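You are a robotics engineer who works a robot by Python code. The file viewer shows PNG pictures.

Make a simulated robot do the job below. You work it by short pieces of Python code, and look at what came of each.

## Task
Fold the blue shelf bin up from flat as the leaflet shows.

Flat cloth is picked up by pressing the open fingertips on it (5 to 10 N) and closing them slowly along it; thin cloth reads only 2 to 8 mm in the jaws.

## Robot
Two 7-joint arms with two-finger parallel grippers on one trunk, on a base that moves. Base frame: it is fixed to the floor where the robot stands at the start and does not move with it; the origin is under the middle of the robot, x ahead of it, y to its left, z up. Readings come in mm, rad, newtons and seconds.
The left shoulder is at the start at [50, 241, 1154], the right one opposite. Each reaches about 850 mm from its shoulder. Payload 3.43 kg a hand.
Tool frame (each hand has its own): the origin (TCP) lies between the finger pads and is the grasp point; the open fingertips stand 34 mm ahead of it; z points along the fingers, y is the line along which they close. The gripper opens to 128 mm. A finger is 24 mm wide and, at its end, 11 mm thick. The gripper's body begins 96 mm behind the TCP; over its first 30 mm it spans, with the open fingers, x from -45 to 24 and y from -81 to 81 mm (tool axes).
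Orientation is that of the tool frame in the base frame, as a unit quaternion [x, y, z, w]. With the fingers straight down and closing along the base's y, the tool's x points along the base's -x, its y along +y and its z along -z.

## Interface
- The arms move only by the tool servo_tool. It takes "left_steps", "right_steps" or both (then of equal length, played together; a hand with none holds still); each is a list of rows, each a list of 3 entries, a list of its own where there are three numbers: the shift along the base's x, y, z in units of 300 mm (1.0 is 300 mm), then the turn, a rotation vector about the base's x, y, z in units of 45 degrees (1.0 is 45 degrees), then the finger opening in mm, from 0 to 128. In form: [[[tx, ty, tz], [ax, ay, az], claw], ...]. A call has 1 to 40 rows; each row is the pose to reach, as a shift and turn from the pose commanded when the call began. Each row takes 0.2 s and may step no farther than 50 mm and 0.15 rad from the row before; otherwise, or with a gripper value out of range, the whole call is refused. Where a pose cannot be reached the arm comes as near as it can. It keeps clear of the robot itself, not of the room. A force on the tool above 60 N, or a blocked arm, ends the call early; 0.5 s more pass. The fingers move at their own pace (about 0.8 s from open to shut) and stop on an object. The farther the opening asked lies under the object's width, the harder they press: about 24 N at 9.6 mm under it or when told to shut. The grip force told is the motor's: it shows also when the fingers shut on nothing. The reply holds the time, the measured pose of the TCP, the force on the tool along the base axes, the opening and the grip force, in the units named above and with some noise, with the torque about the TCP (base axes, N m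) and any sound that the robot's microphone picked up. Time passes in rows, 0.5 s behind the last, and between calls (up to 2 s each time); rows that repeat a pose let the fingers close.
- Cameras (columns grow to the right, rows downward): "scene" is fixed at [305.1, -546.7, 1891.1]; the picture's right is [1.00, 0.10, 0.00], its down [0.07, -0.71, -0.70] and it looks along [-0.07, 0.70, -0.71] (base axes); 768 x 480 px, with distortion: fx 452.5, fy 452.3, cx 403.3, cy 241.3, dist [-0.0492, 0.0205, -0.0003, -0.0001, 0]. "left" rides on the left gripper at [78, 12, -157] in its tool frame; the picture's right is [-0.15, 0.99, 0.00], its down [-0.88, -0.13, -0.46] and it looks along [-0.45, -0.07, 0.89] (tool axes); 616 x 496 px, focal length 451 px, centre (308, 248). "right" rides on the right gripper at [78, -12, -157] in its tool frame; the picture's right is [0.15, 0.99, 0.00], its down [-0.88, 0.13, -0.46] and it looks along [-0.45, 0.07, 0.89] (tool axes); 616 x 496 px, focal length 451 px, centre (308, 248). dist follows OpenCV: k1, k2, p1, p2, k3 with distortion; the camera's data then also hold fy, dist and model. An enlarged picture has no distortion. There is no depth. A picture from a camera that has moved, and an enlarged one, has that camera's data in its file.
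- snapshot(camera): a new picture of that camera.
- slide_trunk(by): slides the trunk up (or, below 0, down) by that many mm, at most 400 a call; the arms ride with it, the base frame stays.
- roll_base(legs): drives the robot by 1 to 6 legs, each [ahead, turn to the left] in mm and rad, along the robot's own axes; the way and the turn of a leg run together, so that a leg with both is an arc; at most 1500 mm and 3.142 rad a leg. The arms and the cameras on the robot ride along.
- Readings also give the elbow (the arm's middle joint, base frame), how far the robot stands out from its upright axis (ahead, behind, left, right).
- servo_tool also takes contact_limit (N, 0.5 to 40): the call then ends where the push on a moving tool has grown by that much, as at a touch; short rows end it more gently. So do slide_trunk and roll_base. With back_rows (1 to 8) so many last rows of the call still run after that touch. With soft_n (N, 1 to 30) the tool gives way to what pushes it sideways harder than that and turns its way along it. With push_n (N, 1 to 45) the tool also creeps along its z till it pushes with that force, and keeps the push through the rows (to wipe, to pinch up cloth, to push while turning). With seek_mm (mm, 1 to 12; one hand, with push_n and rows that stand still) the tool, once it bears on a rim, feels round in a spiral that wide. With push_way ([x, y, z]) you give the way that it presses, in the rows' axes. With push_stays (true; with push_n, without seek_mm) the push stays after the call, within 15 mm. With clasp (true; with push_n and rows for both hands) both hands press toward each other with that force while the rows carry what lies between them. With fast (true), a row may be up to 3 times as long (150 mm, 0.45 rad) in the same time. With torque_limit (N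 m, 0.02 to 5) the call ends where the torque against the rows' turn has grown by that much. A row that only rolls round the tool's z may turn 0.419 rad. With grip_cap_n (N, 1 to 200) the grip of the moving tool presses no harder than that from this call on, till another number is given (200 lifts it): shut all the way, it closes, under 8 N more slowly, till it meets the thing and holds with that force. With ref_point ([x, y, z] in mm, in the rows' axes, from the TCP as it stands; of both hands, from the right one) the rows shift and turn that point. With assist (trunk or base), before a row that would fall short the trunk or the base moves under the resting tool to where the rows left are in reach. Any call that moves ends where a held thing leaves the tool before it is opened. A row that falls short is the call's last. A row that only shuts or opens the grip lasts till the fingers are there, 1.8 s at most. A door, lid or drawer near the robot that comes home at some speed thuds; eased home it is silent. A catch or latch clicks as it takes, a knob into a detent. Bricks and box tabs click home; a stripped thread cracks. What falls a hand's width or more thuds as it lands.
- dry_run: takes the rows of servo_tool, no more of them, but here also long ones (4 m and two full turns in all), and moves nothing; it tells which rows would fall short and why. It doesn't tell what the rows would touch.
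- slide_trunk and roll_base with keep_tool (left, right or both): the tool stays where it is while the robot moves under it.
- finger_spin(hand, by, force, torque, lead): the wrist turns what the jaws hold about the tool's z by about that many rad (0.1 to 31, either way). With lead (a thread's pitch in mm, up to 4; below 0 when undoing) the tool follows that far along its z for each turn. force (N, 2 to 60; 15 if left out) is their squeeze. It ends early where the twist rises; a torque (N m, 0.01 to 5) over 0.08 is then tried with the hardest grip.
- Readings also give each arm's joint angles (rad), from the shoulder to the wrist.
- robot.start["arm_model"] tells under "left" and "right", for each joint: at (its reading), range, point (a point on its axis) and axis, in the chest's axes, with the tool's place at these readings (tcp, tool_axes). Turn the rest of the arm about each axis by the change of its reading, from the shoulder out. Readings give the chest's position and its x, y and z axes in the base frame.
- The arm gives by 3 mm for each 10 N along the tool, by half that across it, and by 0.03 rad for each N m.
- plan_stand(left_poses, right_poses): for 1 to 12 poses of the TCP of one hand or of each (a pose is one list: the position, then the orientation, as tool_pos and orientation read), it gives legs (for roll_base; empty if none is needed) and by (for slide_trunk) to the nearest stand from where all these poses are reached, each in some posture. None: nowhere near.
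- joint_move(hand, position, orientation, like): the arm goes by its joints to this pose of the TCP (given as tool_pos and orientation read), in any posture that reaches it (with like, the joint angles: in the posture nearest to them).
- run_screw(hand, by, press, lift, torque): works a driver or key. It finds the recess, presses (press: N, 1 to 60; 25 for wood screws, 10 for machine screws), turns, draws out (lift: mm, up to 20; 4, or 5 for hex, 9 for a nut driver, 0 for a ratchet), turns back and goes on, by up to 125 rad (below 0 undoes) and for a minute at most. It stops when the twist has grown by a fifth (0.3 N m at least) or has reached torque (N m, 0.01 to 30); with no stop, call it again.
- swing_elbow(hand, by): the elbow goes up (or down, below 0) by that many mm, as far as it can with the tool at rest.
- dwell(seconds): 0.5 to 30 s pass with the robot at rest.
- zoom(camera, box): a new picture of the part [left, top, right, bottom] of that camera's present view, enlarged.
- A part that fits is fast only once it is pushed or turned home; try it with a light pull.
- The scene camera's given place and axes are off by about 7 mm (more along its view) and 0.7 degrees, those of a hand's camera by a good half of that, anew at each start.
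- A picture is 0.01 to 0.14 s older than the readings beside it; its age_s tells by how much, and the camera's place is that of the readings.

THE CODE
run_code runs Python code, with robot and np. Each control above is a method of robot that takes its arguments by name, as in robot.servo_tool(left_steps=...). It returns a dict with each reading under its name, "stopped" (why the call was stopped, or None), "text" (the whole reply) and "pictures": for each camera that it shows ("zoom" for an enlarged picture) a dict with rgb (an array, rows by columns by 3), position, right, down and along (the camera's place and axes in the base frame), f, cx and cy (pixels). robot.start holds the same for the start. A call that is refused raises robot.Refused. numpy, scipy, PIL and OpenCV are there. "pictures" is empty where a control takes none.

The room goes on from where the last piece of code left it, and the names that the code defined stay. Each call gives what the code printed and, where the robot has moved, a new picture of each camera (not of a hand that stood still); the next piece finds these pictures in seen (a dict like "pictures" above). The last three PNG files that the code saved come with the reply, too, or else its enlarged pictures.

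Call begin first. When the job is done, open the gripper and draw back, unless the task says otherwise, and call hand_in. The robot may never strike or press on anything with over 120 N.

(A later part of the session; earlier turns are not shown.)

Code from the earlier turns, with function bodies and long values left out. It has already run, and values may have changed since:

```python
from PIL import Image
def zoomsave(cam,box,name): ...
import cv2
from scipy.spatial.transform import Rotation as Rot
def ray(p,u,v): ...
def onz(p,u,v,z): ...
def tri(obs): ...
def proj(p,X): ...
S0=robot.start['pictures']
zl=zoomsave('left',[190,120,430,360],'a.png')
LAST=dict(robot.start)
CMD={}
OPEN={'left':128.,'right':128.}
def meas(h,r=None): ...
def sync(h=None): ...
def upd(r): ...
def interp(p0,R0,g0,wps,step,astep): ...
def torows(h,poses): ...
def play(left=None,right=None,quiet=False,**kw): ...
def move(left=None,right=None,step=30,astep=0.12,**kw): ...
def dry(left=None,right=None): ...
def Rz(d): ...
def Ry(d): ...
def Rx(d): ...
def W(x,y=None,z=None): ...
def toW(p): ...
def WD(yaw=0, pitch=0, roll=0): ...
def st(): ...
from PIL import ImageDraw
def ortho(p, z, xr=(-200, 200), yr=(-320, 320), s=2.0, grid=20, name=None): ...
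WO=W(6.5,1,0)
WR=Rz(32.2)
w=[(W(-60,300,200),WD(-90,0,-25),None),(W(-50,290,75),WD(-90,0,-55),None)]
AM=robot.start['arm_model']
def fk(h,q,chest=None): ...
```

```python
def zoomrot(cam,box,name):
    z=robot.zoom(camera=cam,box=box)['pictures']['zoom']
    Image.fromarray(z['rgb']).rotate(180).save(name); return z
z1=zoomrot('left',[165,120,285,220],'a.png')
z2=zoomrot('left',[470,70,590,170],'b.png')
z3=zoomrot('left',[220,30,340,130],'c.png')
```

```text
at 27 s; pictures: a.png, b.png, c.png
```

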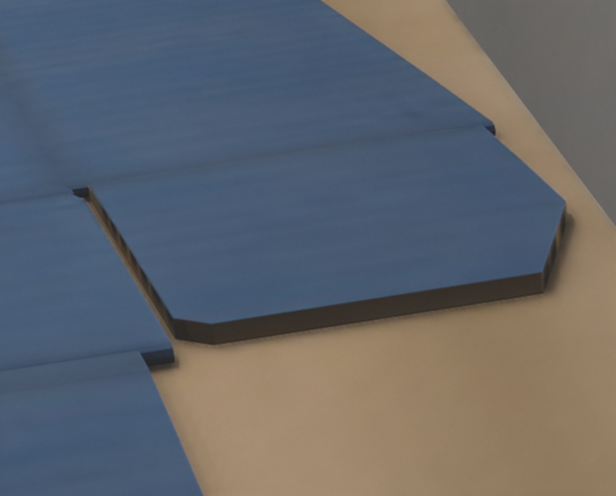

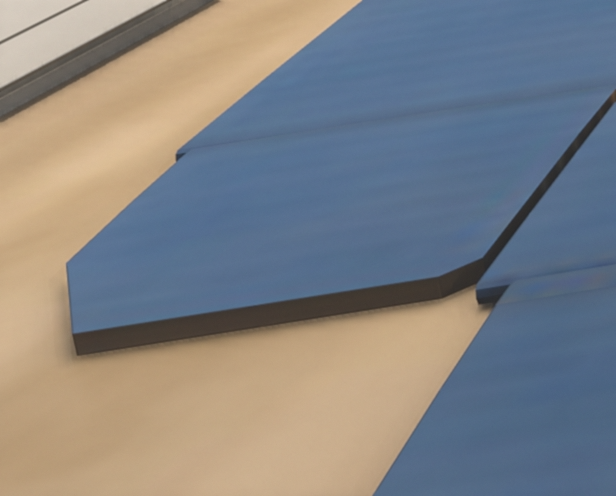

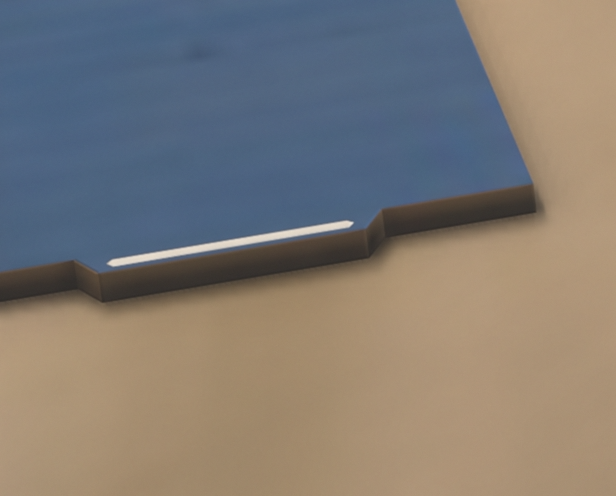

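```python
print(toW(tri([(z2,616-73,496-333),(zl,459,395)])[0]),toW(tri([(z1,616-543,496-273),(zl,142,59)])[0]),toW(tri([(z3,616-531,496-184),(zl,351,43)])[0]))
r=move(left=[(W(0,340,150),WD(-90,0,0),0),(W(0,340,60),WD(-90,0,0),0)],right=[(W(-150,-260,150),WD(0,0,0),0)])
r=move(left=[(W(0,340,25),None,0)],step=3,contact_limit=3)
st()
```

```text
[111.335 200.966   3.108] [-125.353  202.458    4.333] [-70.997 276.214   3.544]
  >> left joints allow a turn about the tool's z of: [1.92, -3.84] | right joints allow a turn about the tool's z of: [5.061, -0.873]
  >> left joints allow a turn about the tool's z of: [1.92, -3.84] | stopped in row 12 (left hand): the force on the tool changed by as much as was asked; the commanded pose now lies on the row's line, as far along as the tool got
STOPPED stopped in row 12 (left hand): the force on the tool changed by as much as was asked; the commanded pose now lies on the row's line, as far along as the tool got
left W [  1.4 339.2  29.4] cmd [  1.4 339.2  29.4] z [-0. -0. -1.] F [-0.1  0.6  0.4] T [-0.02  0.01  0.  ] open 0.0 19.6 elb [-243.  497.  336.]
right W [-150.9 -257.8  149.2] cmd [-150. -260.  150.] z [-0.    0.01 -1.  ] F [ 0.  -0.5 -1.1] T [-0.   -0.02  0.  ] open 0.3 16.8 elb [-307. -516.  388.]
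at 32 s; pictures: scene, right, left
```

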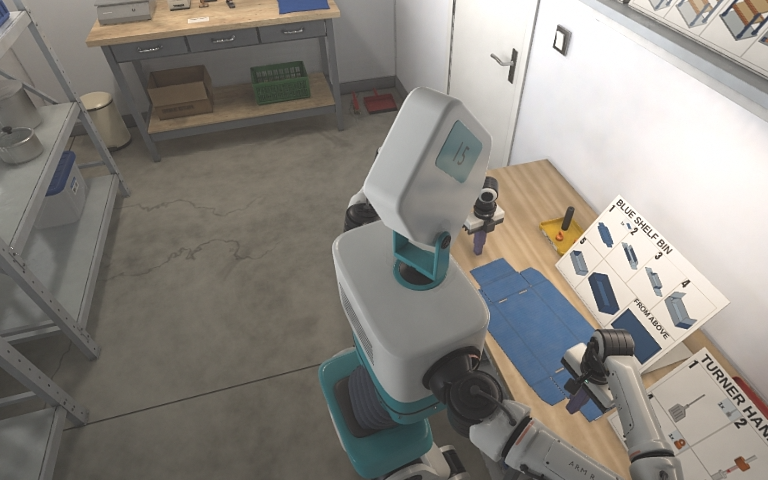

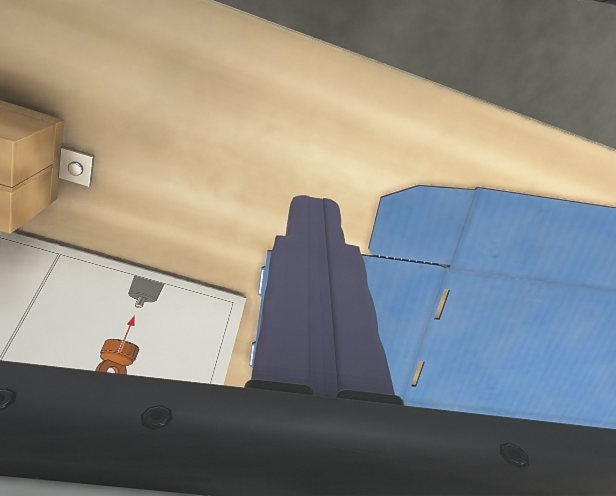

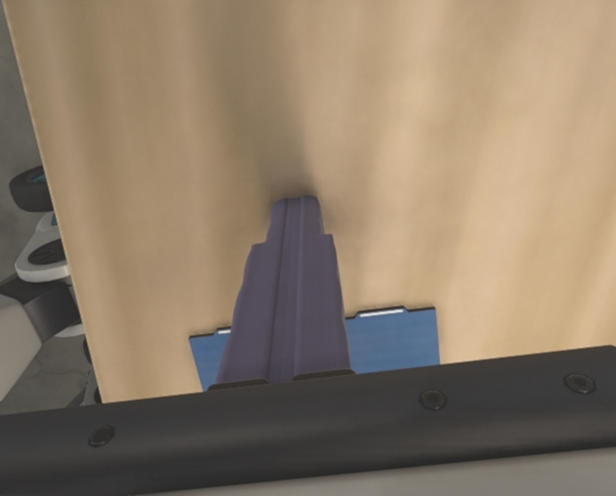

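```python
def hold(h,p=None,R=None,g=None,n=3,**kw):
    p=CMD[h][0] if p is None else p; R=CMD[h][1] if R is None else R; g=OPEN[h] if g is None else g
    return play(**{h:[(np.array(p,float),R,g)]*n},quiet=True,**kw)
def FW(h): return WR.inv().apply(LAST[h+'_force'])
p0=CMD['left'][0].copy()
for dz in (1,0,-1,-2,-3):
    r=hold('left',p0+[0,0,dz],n=4)
    print(dz,toW(meas('left')[0]),FW('left'),r['stopped'])
    if FW('left')[2]>7: break
print(r['text'])
hold('left',p0+[0,0,10]);
```

```text
1 [  1.412 338.595  29.5  ] [ 0.053  0.085 -0.1  ] None
0 [  1.901 338.996  29.7  ] [ 0.301  1.229 -0.5  ] None
-1 [  1.847 338.911  29.6  ] [-1.006  0.279  2.9  ] None
-2 [  1.847 338.911  29.6  ] [-0.943  0.003  5.1  ] None
-3 [  1.794 338.826  29.6  ] [-0.116  0.191  5.9  ] None
time_s: 36.9
left_tool_pos: [455.0, 516.9, 814.6]
left_orientation: [0.482, 0.876, 0.0, 0.0]
left_force: [-0.2, 0.1, 5.9]
left_mean force: [-0.99, -0.48, 6.18]
left_ft_torque: [0.08, 0.12, 0.04]
left_opening: 0.0
left_grip_force: 18.7
left_joint angles: [1.365, 1.007, -1.639, 1.611, 1.45, -1.333, -0.932]
left_elbow: [164.1, 519.9, 1122.6]
right_tool_pos: [643.5, -69.7, 934.2]
right_orientation: [-0.277, 0.961, 0.004, -0.001]
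right_force: [-0.2, 0.2, -0.3]
right_mean force: [-0.46, 0.48, 0.02]
right_ft_torque: [-0.01, 0.0, 0.02]
right_opening: 0.3
right_grip_force: 17.5
right_joint angles: [1.67, 1.197, -1.644, 2.309, -1.527, 1.553, -2.046]
right_elbow: [649.1, -371.2, 1173.4]
left joints allow a turn about the tool's z of: [2.094, -3.84]
trunk travel left (down, up): [-332.0, 69.0]
robot x, y, heading: [225.4, -19.1, 0.546]
stands out: [541.0, 280.0, 555.0, 583.0]
chest position: [224.1, -19.5, 1160.7]
chest axes: [[0.8542, 0.5199, 0.0006], [-0.5199, 0.8542, 0.0004], [-0.0003, -0.0006, 1.0]]
at 38 s; pictures: scene, left
```

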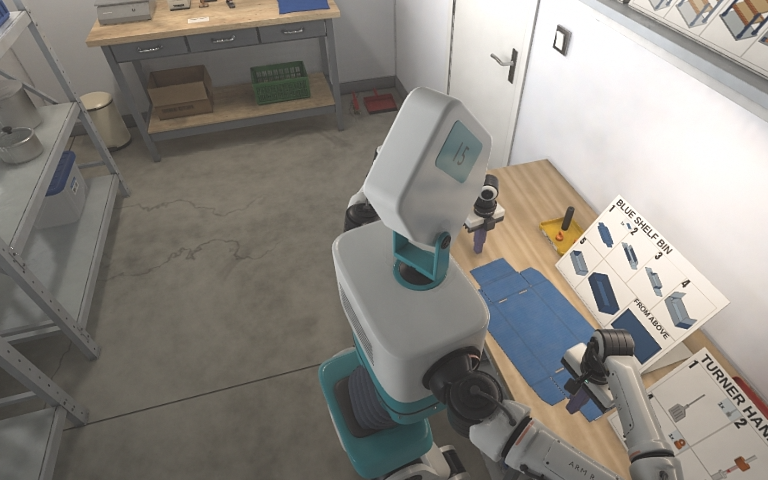

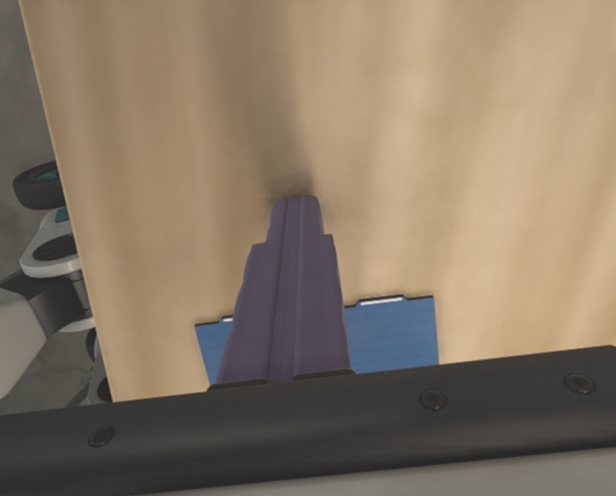

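```python
WO[2]=780.6
VIEWS=[]
def snap(h):
    r=upd(robot.snapshot(camera=h)); p=dict(r['pictures'][h]); p['cam']=h
    if h!='scene': p['tool']=meas(h)
    return p
r=move(left=[(W(-60,300,200),WD(-90,0,0),128)],right=[(W(-100,-250,320),WD(0,0,0),128)],quiet=True)
q=LAST['right_joint angles']; print(q)
r=upd(robot.joint_move(hand='right',position=W(-100,-250,320).tolist(),orientation=WD().as_quat().tolist(),like=[q[0],q[1],q[2],q[3],q[4]+np.pi,-q[5],q[6]+np.pi]));sync()
print(LAST['right_joint angles'])
LV=[(W(0,200,200),WD(-90,0,0)),(W(0,120,130),WD(-90,0,-20)),(W(-60,150,200),WD(-45,0,0)),(W(-60,130,200),WD(0,10,0)),(W(-40,160,110),WD(20,10,0))]
for p,R in LV:
    print(dry(left=[(p,R,None)]))
    r=move(left=[(p,R,None)],quiet=True); hold('left'); VIEWS.append(snap('left'))
r=move(left=[(W(-60,300,250),WD(-45,0,0),128)],quiet=True)
st()
Image.fromarray(np.vstack([np.hstack([v['rgb'] for v in VIEWS[:3]]),np.hstack([v['rgb'] for v in VIEWS[2:5]])])).save('a.png')
```

```text
[1.953, 0.988, -1.457, 1.963, -1.194, 1.871, -2.11]
[1.927, 0.977, -1.419, 1.95, 1.937, -1.901, 1.038]
every row is in reach
every row is in reach
every row is in reach
every row is in reach
every row is in reach
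left W [-61.2 298.3 249.5] cmd [-60. 300. 250.] z [ 0.01  0.   -1.  ] F [ 0.8 -0.5  0.5] T [-0.01  0.03 -0.01] open 127.6 0.1 elb [-264.  511.  411.]
right W [ -99.  -250.6  319.6] cmd [ -99.1 -250.6  320.7] z [-0. -0. -1.] F [-0.2  0.2 -0.7] T [-0.01  0.01  0.  ] open 127.8 0.1 elb [-255. -486.  447.]
at 59 s; pictures: scene, right, left, a.png
```

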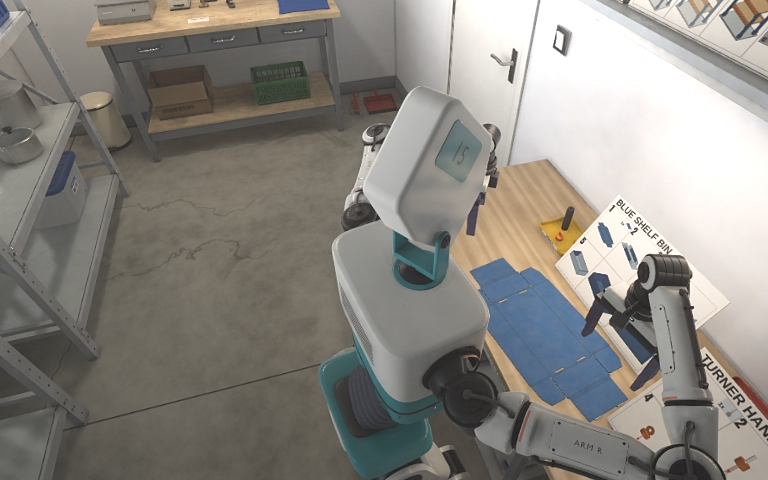

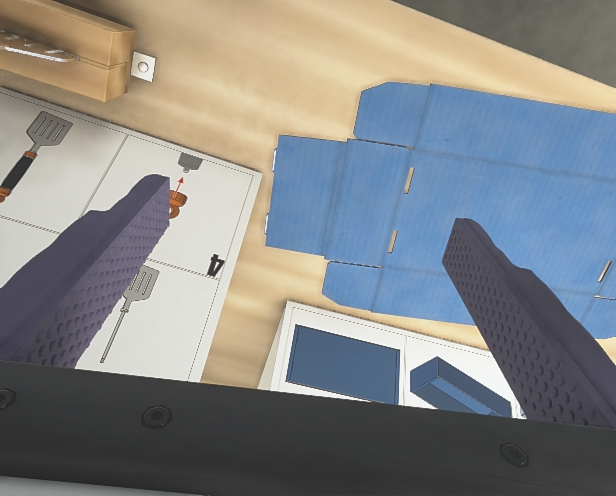

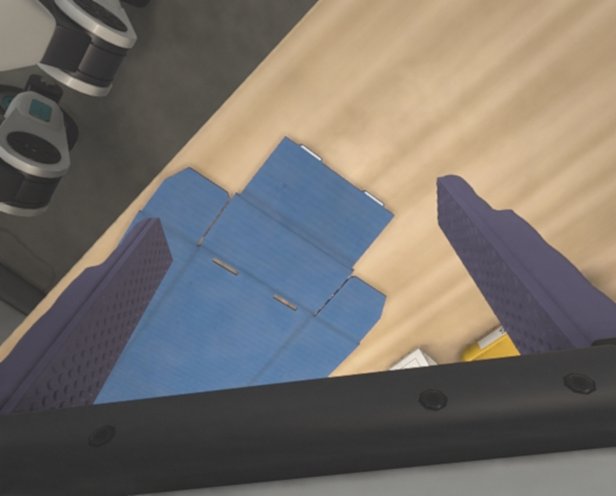

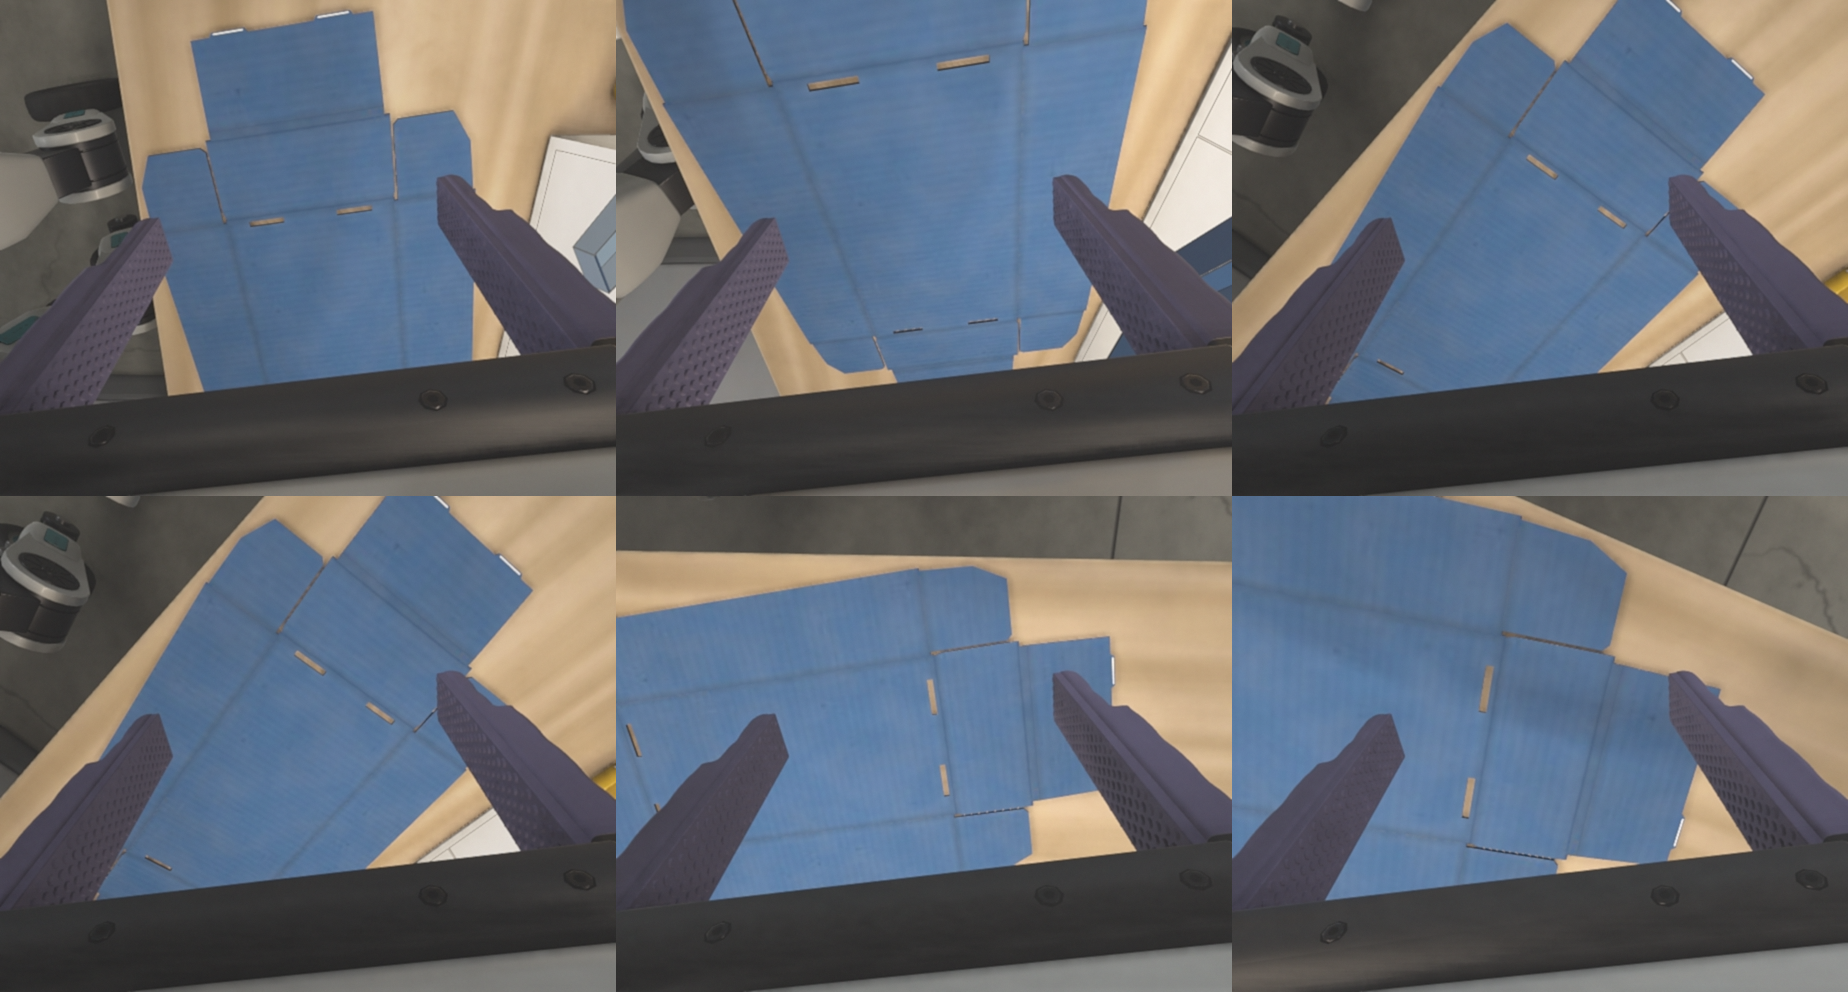

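```python
sc=seen['scene']; rr=seen['right']
A=toW(onz(rr,262,172,782)); B=toW(onz(rr,287,300,782)); C=toW(onz(VIEWS[0],553,137,782))
print('turner corner',A,toW(onz(rr,0,87,782)),'leaf right',B,'leaf left',C)
# top corners: lie in the vertical plane perpendicular to the bottom edge
def topc(p,u,v,corner,e):
    o,d=ray(p,u,v); o=toW(o); d=WR.inv().apply(d); t=((corner-o)@e)/(d@e); return o+t*d
e=(C-B);e[2]=0;e/=np.linalg.norm(e)
print(e,topc(S0['scene'],729,302,B,e),topc(S0['scene'],618,195,C,e))
e2=A-toW(onz(rr,0,87,782));e2/=np.linalg.norm(e2);print(e2,topc(S0['scene'],704,347,A,e2))
RV=[(W(-40,-170,220),WD(45,0,0)),(W(0,-160,200),WD(90,0,0)),(W(0,-90,130),WD(90,0,20)),(W(-60,-130,200),WD(0,10,0)),(W(-50,-150,120),WD(-20,10,0))]
for p,R in RV:
    print(dry(right=[(p,R,None)]))
    r=move(right=[(p,R,None)],quiet=True); hold('right'); VIEWS.append(snap('right'))
r=move(right=[(W(-100,-200,250),WD(0,0,0),128)],quiet=True)
VIEWS.append(snap('right'));VIEWS.append(snap('left'))
st()
Image.fromarray(np.vstack([np.hstack([v['rgb'] for v in VIEWS[5:8]]),np.hstack([v['rgb'] for v in VIEWS[8:11]])])).save('a.png')
```

```text
turner corner [ -21.511 -288.861    1.4  ] [ -70.832 -556.769    1.4  ] leaf right [ 139.404 -241.129    1.4  ] leaf left [186.431 166.308   1.4  ]
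[0.115 0.993 0.   ] [ 293.917 -258.963  249.567] [332.749 149.42  263.115]
[0.181 0.983 0.   ] [ 127.093 -316.218  255.528]
every row is in reach
every row is in reach
every row is in reach
every row is in reach
every row is in reach
left W [-60.7 298.5 249.2] cmd [-60. 300. 250.] z [ 0.  0. -1.] F [-0.4 -0.4  0.6] T [0. 0. 0.] open 127.6 0.0 elb [-262.  506.  412.]
right W [-100.9 -198.3  248.2] cmd [-100. -200.  250.] z [ 0.01  0.   -1.  ] F [0.2 0.2 0.3] T [0.02 0.01 0.  ] open 127.8 0.0 elb [-235. -465.  433.]
at 74 s; pictures: scene, right, a.png
```

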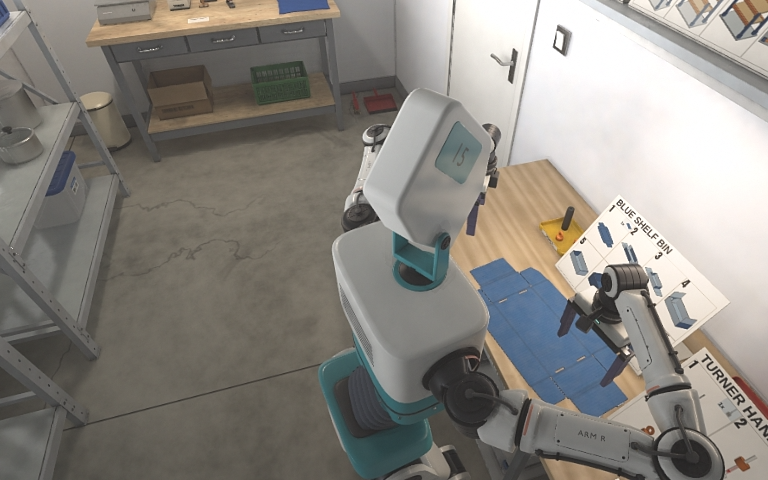

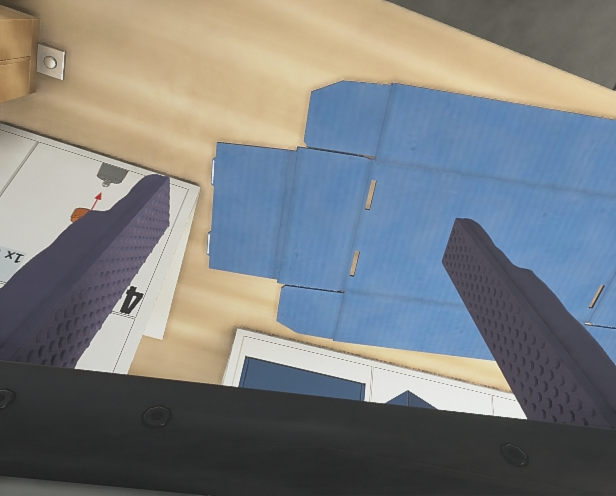

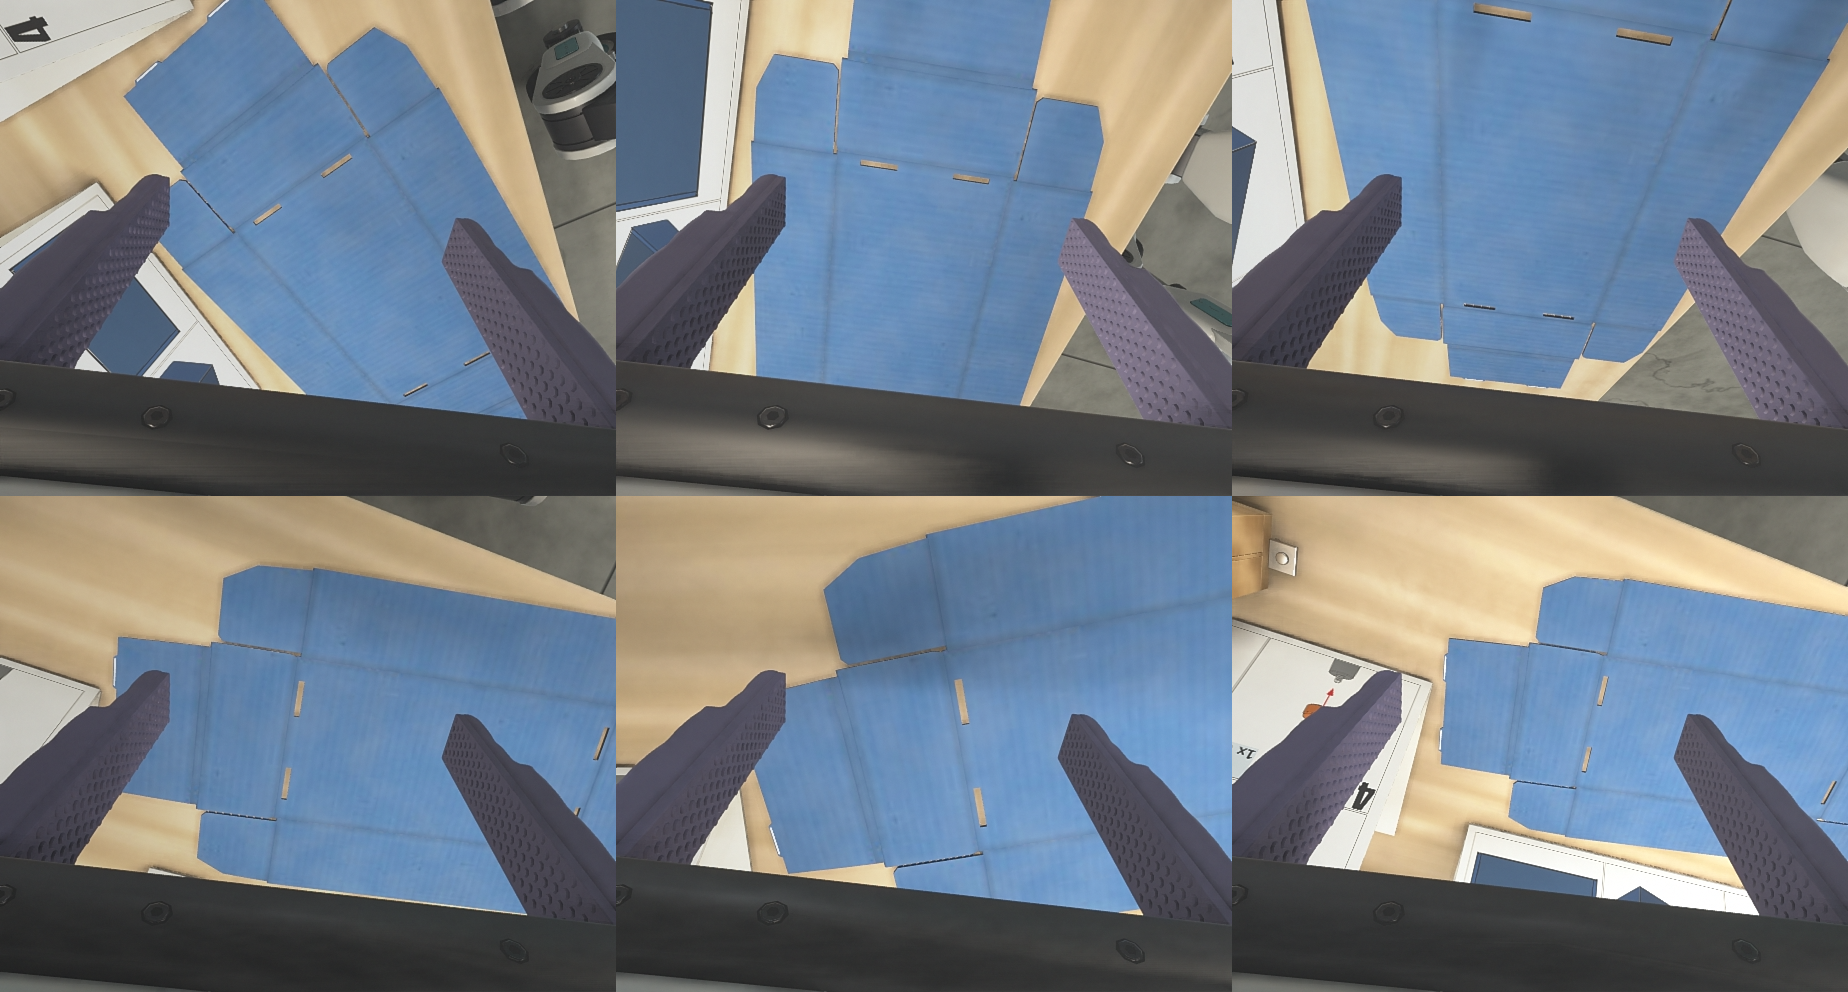

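```python
from scipy.optimize import least_squares
def corrected(p,c):
    # c: 6 numbers, shift (mm) and rotvec (rad) in camera axes
    M=np.stack([p['right'],p['down'],p['along']],1).astype(float)
    U,_,Vt=np.linalg.svd(M);M=U@Vt
    q=dict(p);q['position']=np.array(p['position'])+M@c[:3];M2=M@Rot.from_rotvec(c[3:6]).as_matrix()
    q['right'],q['down'],q['along']=M2[:,0],M2[:,1],M2[:,2];return q
def edgepts(p):
    im=p['rgb'].astype(np.float32)
    big=cv2.resize(im,None,fx=3,fy=3,interpolation=cv2.INTER_CUBIC)
    m=((big[...,2]-big[...,0]>28)&(big[...,1]-big[...,0]>10)).astype(np.uint8)
    bad=((im[...,2]>im[...,1]+8)&(im[...,0]>im[...,1]-1)).astype(np.uint8)
    bad=cv2.morphologyEx(bad,cv2.MORPH_OPEN,np.ones((5,5)))
    H,Wd=bad.shape; vv,uu=np.mgrid[:H,:Wd]
    bad|=(vv>(415-uu*0.115 if p['cam']=='left' else 355+uu*0.115)-8).astype(np.uint8)
    bad=cv2.dilate(bad,np.ones((11,11)));bad[:3]=1;bad[:,:3]=1;bad[:,-3:]=1
    n,lab,stt,_=cv2.connectedComponentsWithStats(m); m=(lab==1+np.argmax(stt[1:,4])).astype(np.uint8)
    cs,_=cv2.findContours(m,cv2.RETR_LIST,cv2.CHAIN_APPROX_NONE)
    P=np.vstack([c[:,0] for c in cs if len(c)>40])[::9]; P=(P+0.5)/3
    return P[bad[P[:,1].astype(int),P[:,0].astype(int)]==0]
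EP=[edgepts(v) for v in VIEWS]
def backz(p,uv,z):
    d=((uv[:,:1]-p['cx'])/p['f'])*p['right']+((uv[:,1:]-p['cy'])/p['f'])*p['down']+p['along']
    o=np.array(p['position']);return o+d*((z-o[2])/d[:,2:3])
def segs(d):
    xw,yw,xe,ye,yf,xf1,xf2,ys1,ys2,xs1,xs2,xg=d
    return [((xw,0),(xw,yw)),((xg+2,ye),(xw-16,ye)),((xf1,209),(xf2,yf)),((0,yf),(18,yf)),((54,yf),(xf2,yf)),((xs1,ys1),(xs2,ys1)),((xs1,ys2),(xs2,ys2)),((xs1,ys1),(xs1,ys2)),((xs2,ys1),(xs2,ys2)),((xe,138),(xe,200)),((xg,138),(xg,190))]
def dseg(Q,S):
    D=[]
    for a,b in S:
        a=np.array(a,float);b=np.array(b,float);t=np.clip((Q-a)@(b-a)/((b-a)@(b-a)),0,1);D.append(np.linalg.norm(Q-a-t[:,None]*(b-a),axis=1))
    return np.min(D,0)
d0=np.array([138,133,72,200,277,68,65,127,133,22,52,74.])
def res(x,idx=None):
    out=[]
    for i,(v,e) in enumerate(zip(VIEWS,EP)):
        c=x[:6] if v['cam']=='left' else x[6:12]
        c=c*np.array([1,1,1,.001,.001,.001])
        Q=WR.inv().apply(backz(corrected(v,c),e,783.6+x[27])-WO)[:,:2]-x[12:14]
        a=x[14]*.001;Q=Q@np.array([[np.cos(a),-np.sin(a)],[np.sin(a),np.cos(a)]])
        out.append(dseg(np.abs(Q),segs(x[15:27])))
    if idx: return out
    return np.concatenate(out+[x[:12]/np.array([3,3,3,5,5,5]*2),(x[15:27]-d0)/5,x[27:28]*0.5])
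x=np.r_[np.zeros(15),d0,0]
for fs in (3,1.0,0.5):
    x=least_squares(res,x,loss='cauchy',f_scale=fs,max_nfev=40).x
print(x[:6],x[6:12],x[12:15],x[15:27],x[27])
print([round(float(np.median(o)),2) for o in res(x,1)])
XC=x.copy()
```

```text
[ 3.869 -2.294 -9.114  5.589  2.94   2.542] [-2.336 -3.457 -3.236  4.928  1.744 -1.62 ] [-3.538  1.445 -4.081] [139.048 190.692  72.989 202.179 279.733  68.632  65.571 129.238 135.069  22.775  53.172  75.291] -1.5893919775328655
[0.99, 0.9, 0.31, 0.48, 0.62, 0.36, 0.54, 0.89, 0.22, 0.63, 0.52, 1.47]
at 74 s; pictures: none, as the robot has not moved
```

```python
SC=np.array([1,1,1,.001,.001,.001])
for v,c in ((VIEWS[3],XC[:6]),(VIEWS[8],XC[6:12])):
    p,R=v['tool']; T=p+R.apply([[12,-64,34],[-12,-64,34],[12,64,34],[-12,64,34]])
    print(proj(v,T).ravel(),'\n',proj(corrected(v,c*SC),T).ravel())
ims=[]
for v in (VIEWS[3],VIEWS[8]):
    for b in ((130,160,210,280),(410,160,490,280)):
        ims.append(np.array(Image.fromarray(v['rgb']).crop(b).resize((400,600),Image.BICUBIC)))
Image.fromarray(np.hstack(ims)).save('a.png')
im=Image.new('RGB',(1500,800),'white');d=ImageDraw.Draw(im)
import colorsys
for i,(v,e) in enumerate(zip(VIEWS,EP)):
    c=(XC[:6] if v['cam']=='left' else XC[6:12])*SC
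    Q=WR.inv().apply(backz(corrected(v,c),e,783.6+XC[27])-WO)[:,:2]
    col=tuple(int(200*t) for t in colorsys.hsv_to_rgb(i/12,1,1))
    for a,b in Q: d.point((750-b*2.6,400-a*2.6),fill=col)
im.save('b.png')
```

```text
[166.644 207.655 181.112 253.873 451.364 167.341 451.554 217.549] 
 [163.03  217.074 177.072 261.099 434.779 178.258 435.898 225.826]
[164.742 164.971 164.553 215.685 451.537 205.608 436.871 252.261] 
 [171.743 176.205 171.007 225.631 453.527 216.3   438.95  261.794]
at 74 s; pictures: a.png, b.png
```

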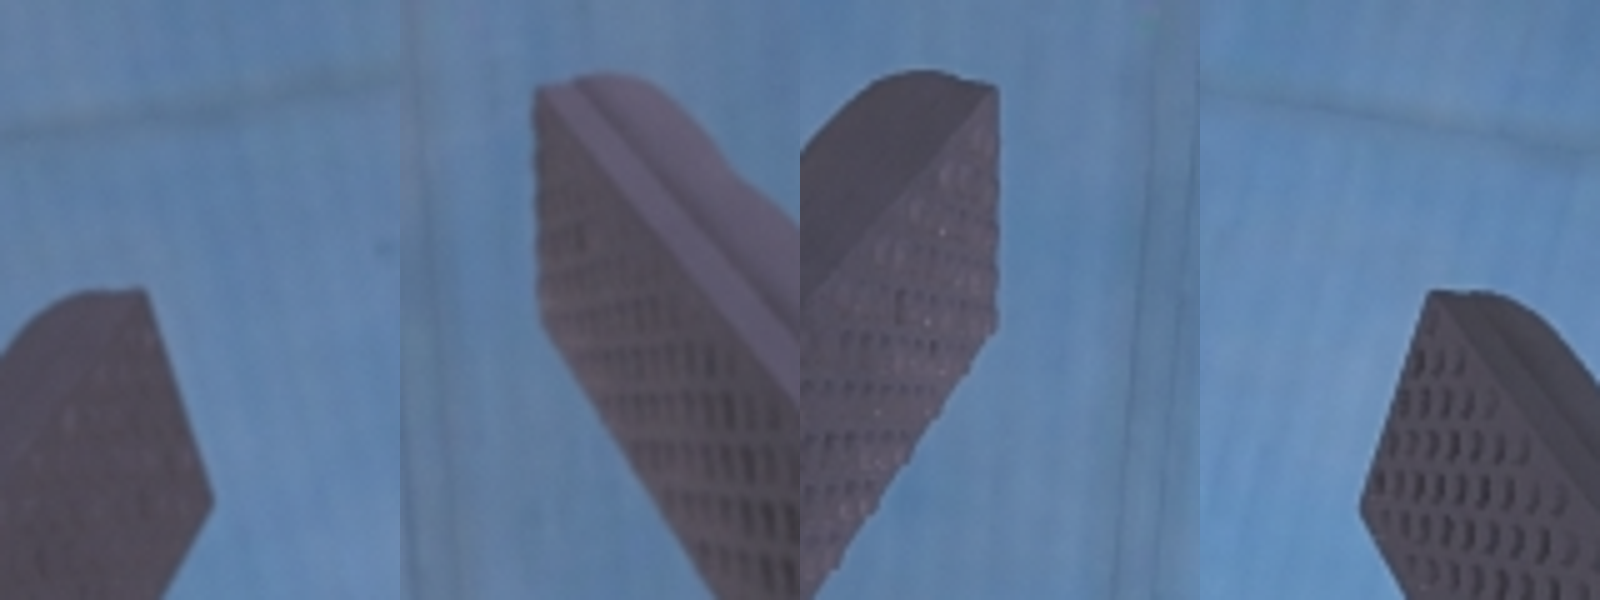

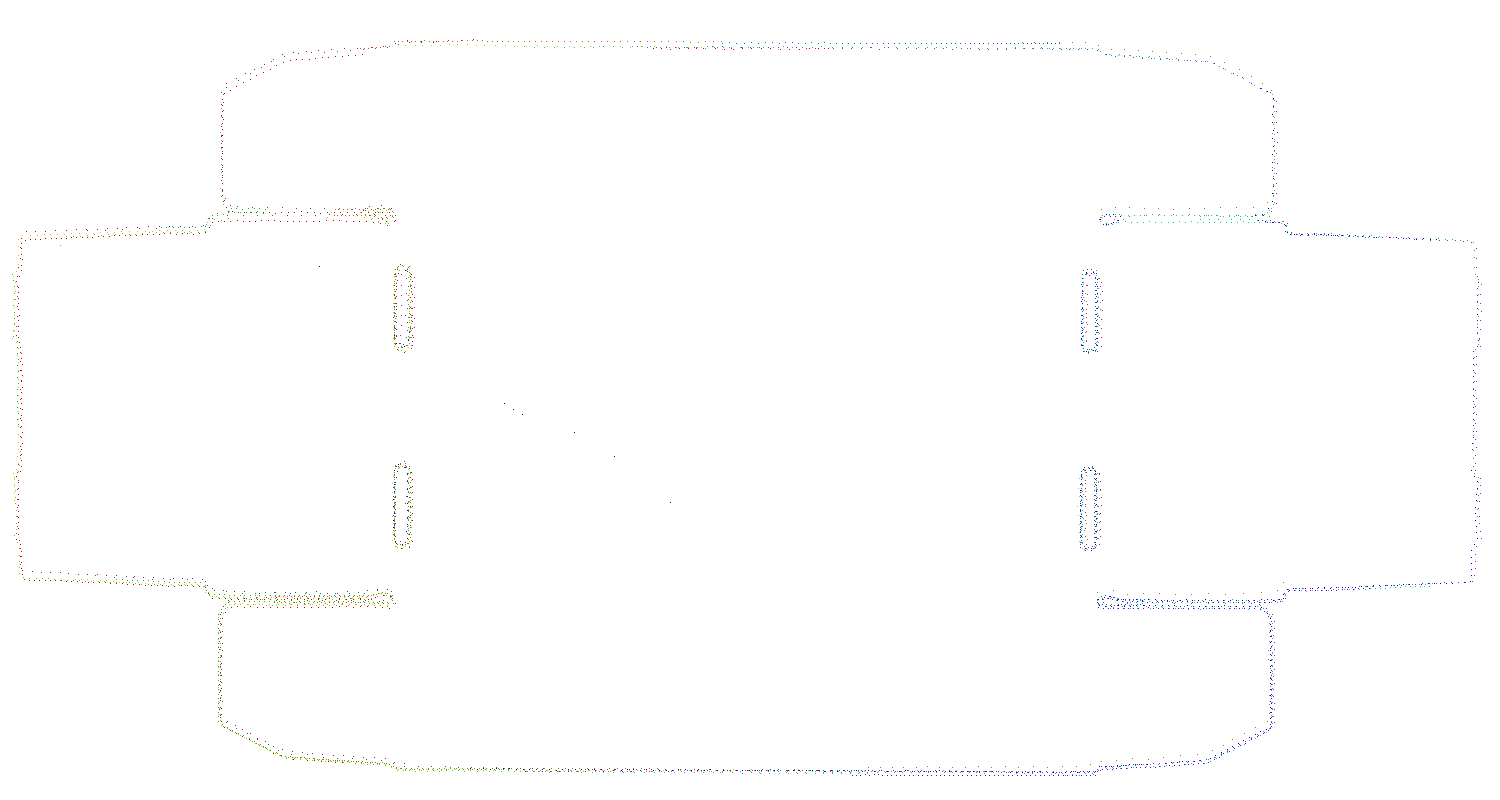

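```python
FO={3:np.array([159.4,217.6,173,260.4,437,177.6,438,224]),8:np.array([169.8,177.4,169.6,225.6,455.6,218.2,442,262])}
def res2(x):
    out=[res(x)]
    for i,c in ((3,x[:6]),(8,x[6:12])):
        v=VIEWS[i];p,R=v['tool']; T=p+R.apply([[11.7,-64,34],[-11.7,-64,34],[11.7,64,34],[-11.7,64,34]])
        e=(proj(corrected(v,c*SC),T).ravel()-FO[i])*0.25
        out+= [e]*60
    return np.concatenate(out+[np.full(100,x[27]*0.3)])
x=least_squares(res2,XC,loss='cauchy',f_scale=1.0,max_nfev=60).x
print(x[:6],x[6:12],x[12:15],x[15:27],x[27])
print([round(float(np.median(o)),2) for o in res(x,1)])
XC=x.copy(); CAL={'left':x[:6]*SC,'right':x[6:12]*SC}
WO=W(x[12],x[13],0); WR=WR*Rz(np.degrees(x[14]*.001)); print(WO,WR.as_euler('xyz',degrees=True))
def cam(h,p=None):
    p=p or seen[h]; return corrected(p,CAL[h]) if h in CAL else p
def csnap(h): return cam(h,snap(h))
ortho(cam('right',VIEWS[10]),3,yr=(-320,40),xr=(-180,180),s=2.5,name='b.png',grid=10)
ortho(cam('left',VIEWS[0]),3,yr=(-40,320),xr=(-180,180),s=2.5,name='a.png',grid=10);
```

```text
[ 4.767 -2.89  -6.943  2.398 -1.336  6.245] [-2.398 -4.102 -1.789  3.66   2.191  1.419] [-3.405  0.985 -7.335] [138.443 189.548  72.607 201.339 278.262  68.186  65.18  128.921 134.637  22.653  52.876  75.008] -1.0278817385143943
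[1.89, 0.6, 0.63, 0.46, 0.73, 0.35, 0.56, 0.78, 0.23, 0.6, 0.68, 0.74]
[630.629 228.251 780.6  ] [ 0.    0.   31.78]
at 74 s; pictures: b.png, a.png
```

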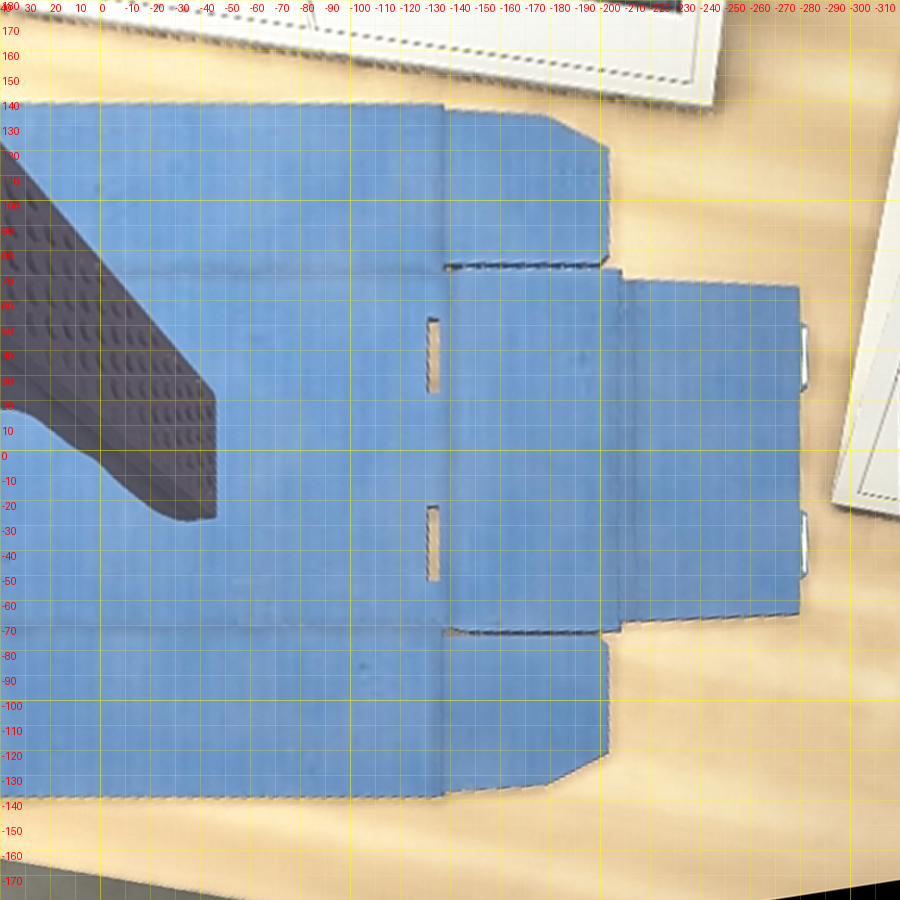

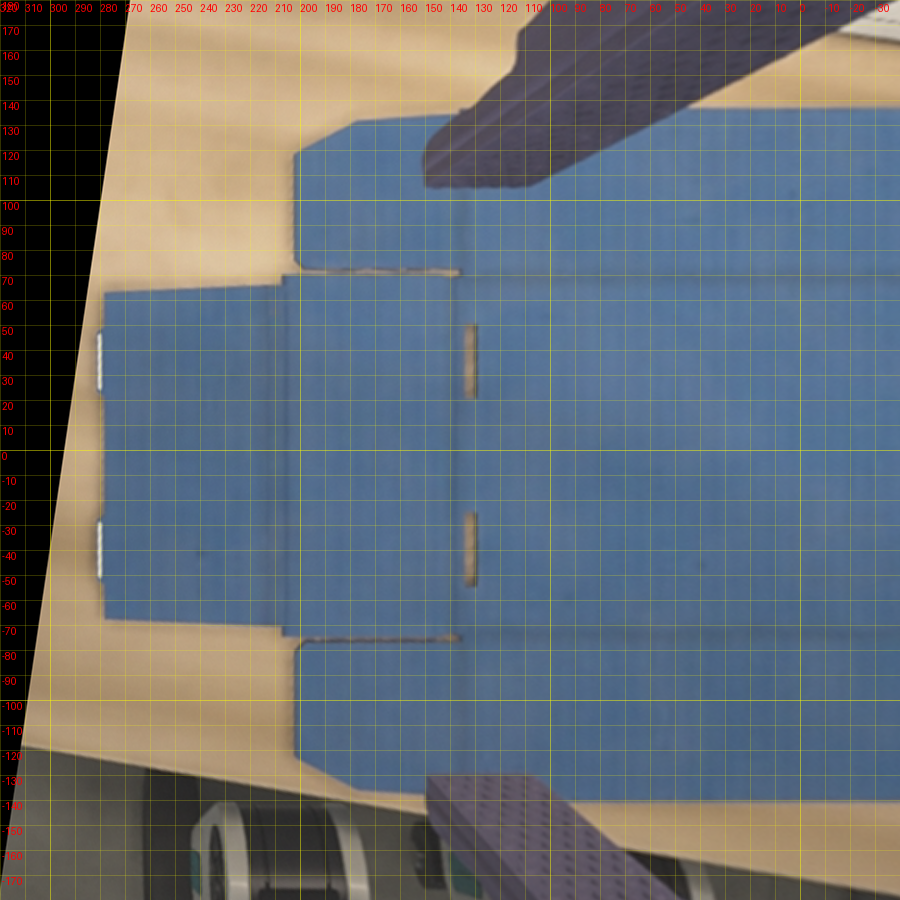

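```python
def FM(h):
    k=h+'_mean force'
    return WR.inv().apply(LAST.get(k,LAST[h+'_force']))
def upd(r):
    for h in ('left','right'): LAST.pop(h+'_mean force',None)
    LAST.update({k:v for k,v in r.items() if k!='pictures'}); return r
r=move(right=[(W(-130,-280,250),WD(0,0,0),128)],quiet=True)
r=move(left=[(W(0,0,120),WD(0,0,0),128),(W(0,0,50),WD(0,0,0),128)],quiet=True)
r=move(left=[(W(0,0,30),None,None)],step=2,contact_limit=4); st()
p0=CMD['left'][0].copy()
hold('left',p0+[0,0,-2.5],n=4); print(FM('left'),toW(meas('left')[0]))
```

```text
>> left joints allow a turn about the tool's z of: [4.189, -1.745] | stopped in row 10 (left hand): the force on the tool changed by as much as was asked; the commanded pose now lies on the row's line, as far along as the tool got
STOPPED stopped in row 10 (left hand): the force on the tool changed by as much as was asked; the commanded pose now lies on the row's line, as far along as the tool got
left W [-0.9 -0.9 37.5] cmd [-0.9 -0.9 37.5] z [-0. -0. -1.] F [-0.5 -0.4  0.5] T [-0.01  0.06 -0.02] open 127.6 0.1 elb [-120.  266.  329.]
right W [-131.1 -280.6  248.2] cmd [-130. -280.  250.] z [ 0.  0. -1.] F [ 0.8  0.7 -0.2] T [-0.01  0.01  0.01] open 127.8 0.1 elb [-300. -521.  417.]
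[-0.885  0.736  4.29 ] [-0.853 -0.943 37.5  ]
at 81 s; pictures: scene, right, left
```

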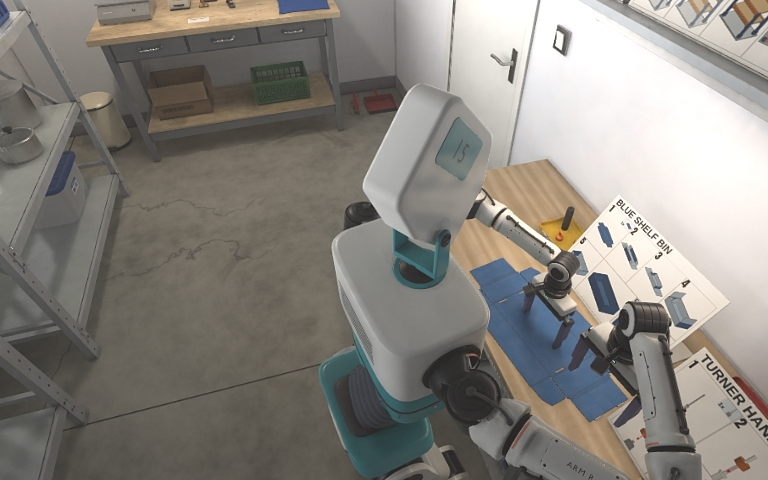

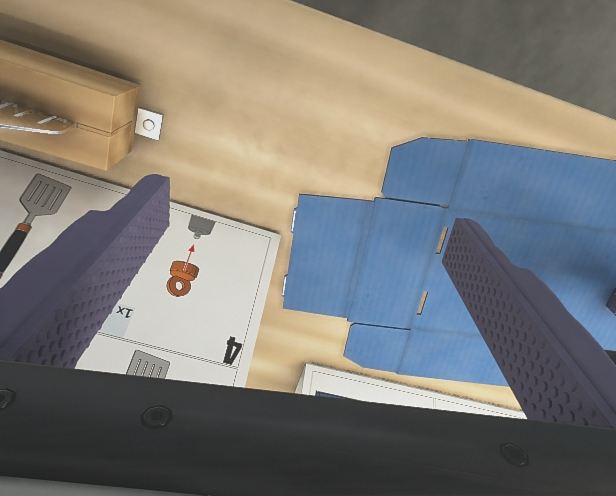

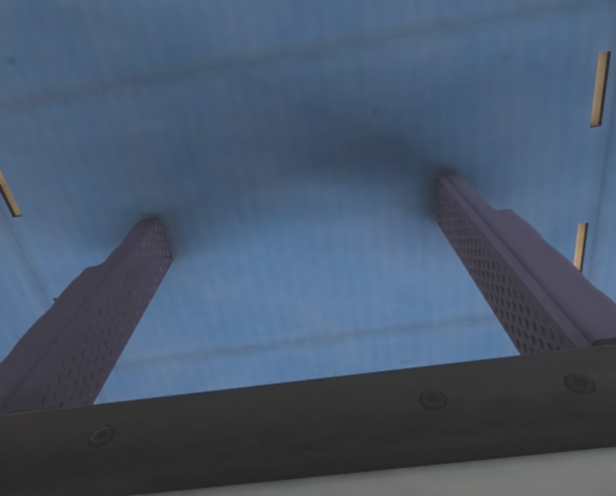

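```python
hold('left',p0+[0,0,-4],n=3); print(FM('left'))
zc=toW(CMD['left'][0])[2]
r=move(left=[(W(-4,40,zc),WD(-2),None)],step=6,quiet=True); st()
r=move(left=[(W(-17,170,zc),WD(-9.2),None)],step=8,quiet=True); st()
r=move(left=[(W(-17,170,60),None,None),(W(-80,260,260),WD(-9.2),None)],quiet=True)
r=move(right=[(W(-110,-30,260),WD(-9.2),None)],quiet=True)
```

```text
[-1.301  1.83   8.1  ]
left W [-3.2 36.7 35.6] cmd [-4.  40.  33.5] z [ 0. -0. -1.] F [ 0.5 -2.2  7. ] T [-0.01  0.01  0.06] open 127.6 0.1 elb [-125.  306.  329.]
right W [-131.4 -280.7  248.3] cmd [-130. -280.  250.] z [ 0.  0. -1.] F [-0.9 -0.1 -0.7] T [-0.01  0.01 -0.01] open 127.8 0.0 elb [-306. -521.  416.]
left W [-14.9 168.8  37.4] cmd [-17.  170.   33.5] z [ 0. -0. -1.] F [-0.2 -4.6 10.1] T [-0.06 -0.08  0.03] open 127.0 0.1 elb [-174.  418.  343.]
right W [-131.5 -280.9  248.4] cmd [-130. -280.  250.] z [ 0.  0. -1.] F [-0.5  0.4  0.4] T [-0.01 -0.    0.02] open 127.8 0.1 elb [-304. -520.  417.]
at 92 s; pictures: scene, right, left
```

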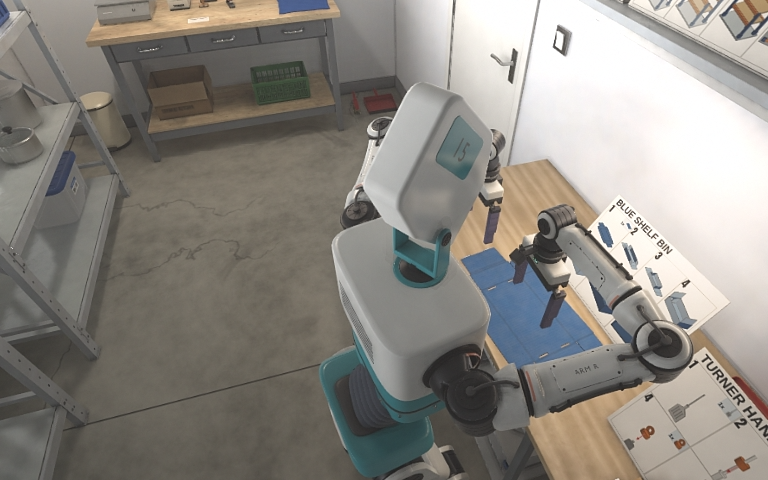

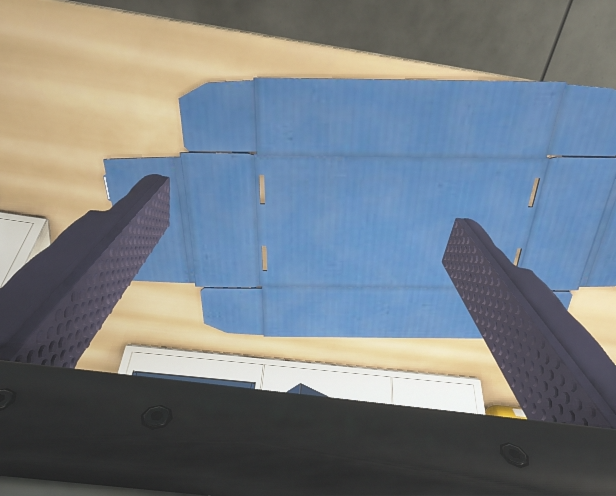

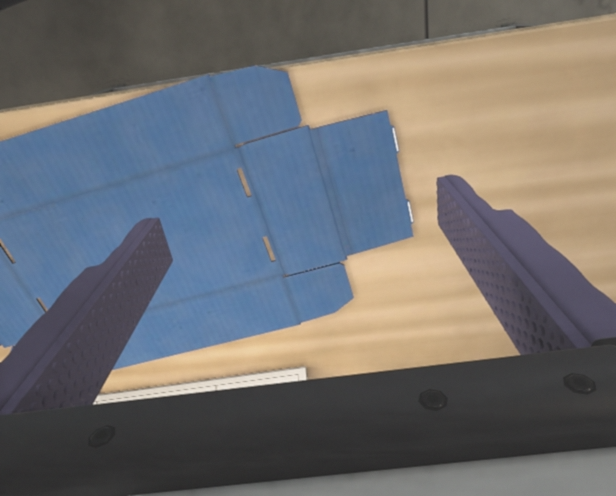

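```python
DIM=XC[15:27].copy(); DIM[1]=134
def fitflat(views,x0):
    Qs=np.vstack([WR.inv().apply(backz(v,edgepts(v),783.6)-WO)[:,:2] for v in views])
    def f(x):
        a=np.radians(x[2]);Q=(Qs-x[:2])@np.array([[np.cos(a),-np.sin(a)],[np.sin(a),np.cos(a)]])
        return dseg(np.abs(Q),segs(DIM))
    x=np.array(x0,float)
    for fs in (20,5,1): x=least_squares(f,x,loss='cauchy',f_scale=fs).x
    return x,np.median(f(x))
vl,vr=csnap('left'),csnap('right')
print(fitflat([vl],[0,120,0]),fitflat([vr],[0,120,0]),fitflat([vl,vr],[0,120,0]))
ortho(vr,3,yr=(-300,340),xr=(-200,230),s=2,name='a.png');
```

```text
(array([-6.318, 54.677, -1.514]), np.float64(0.32679313344079863)) (array([-7.24 , 54.96 , -1.598]), np.float64(0.2110562761343857)) (array([-6.942, 54.802, -1.662]), np.float64(0.4302868011799177))
at 92 s; pictures: a.png
```

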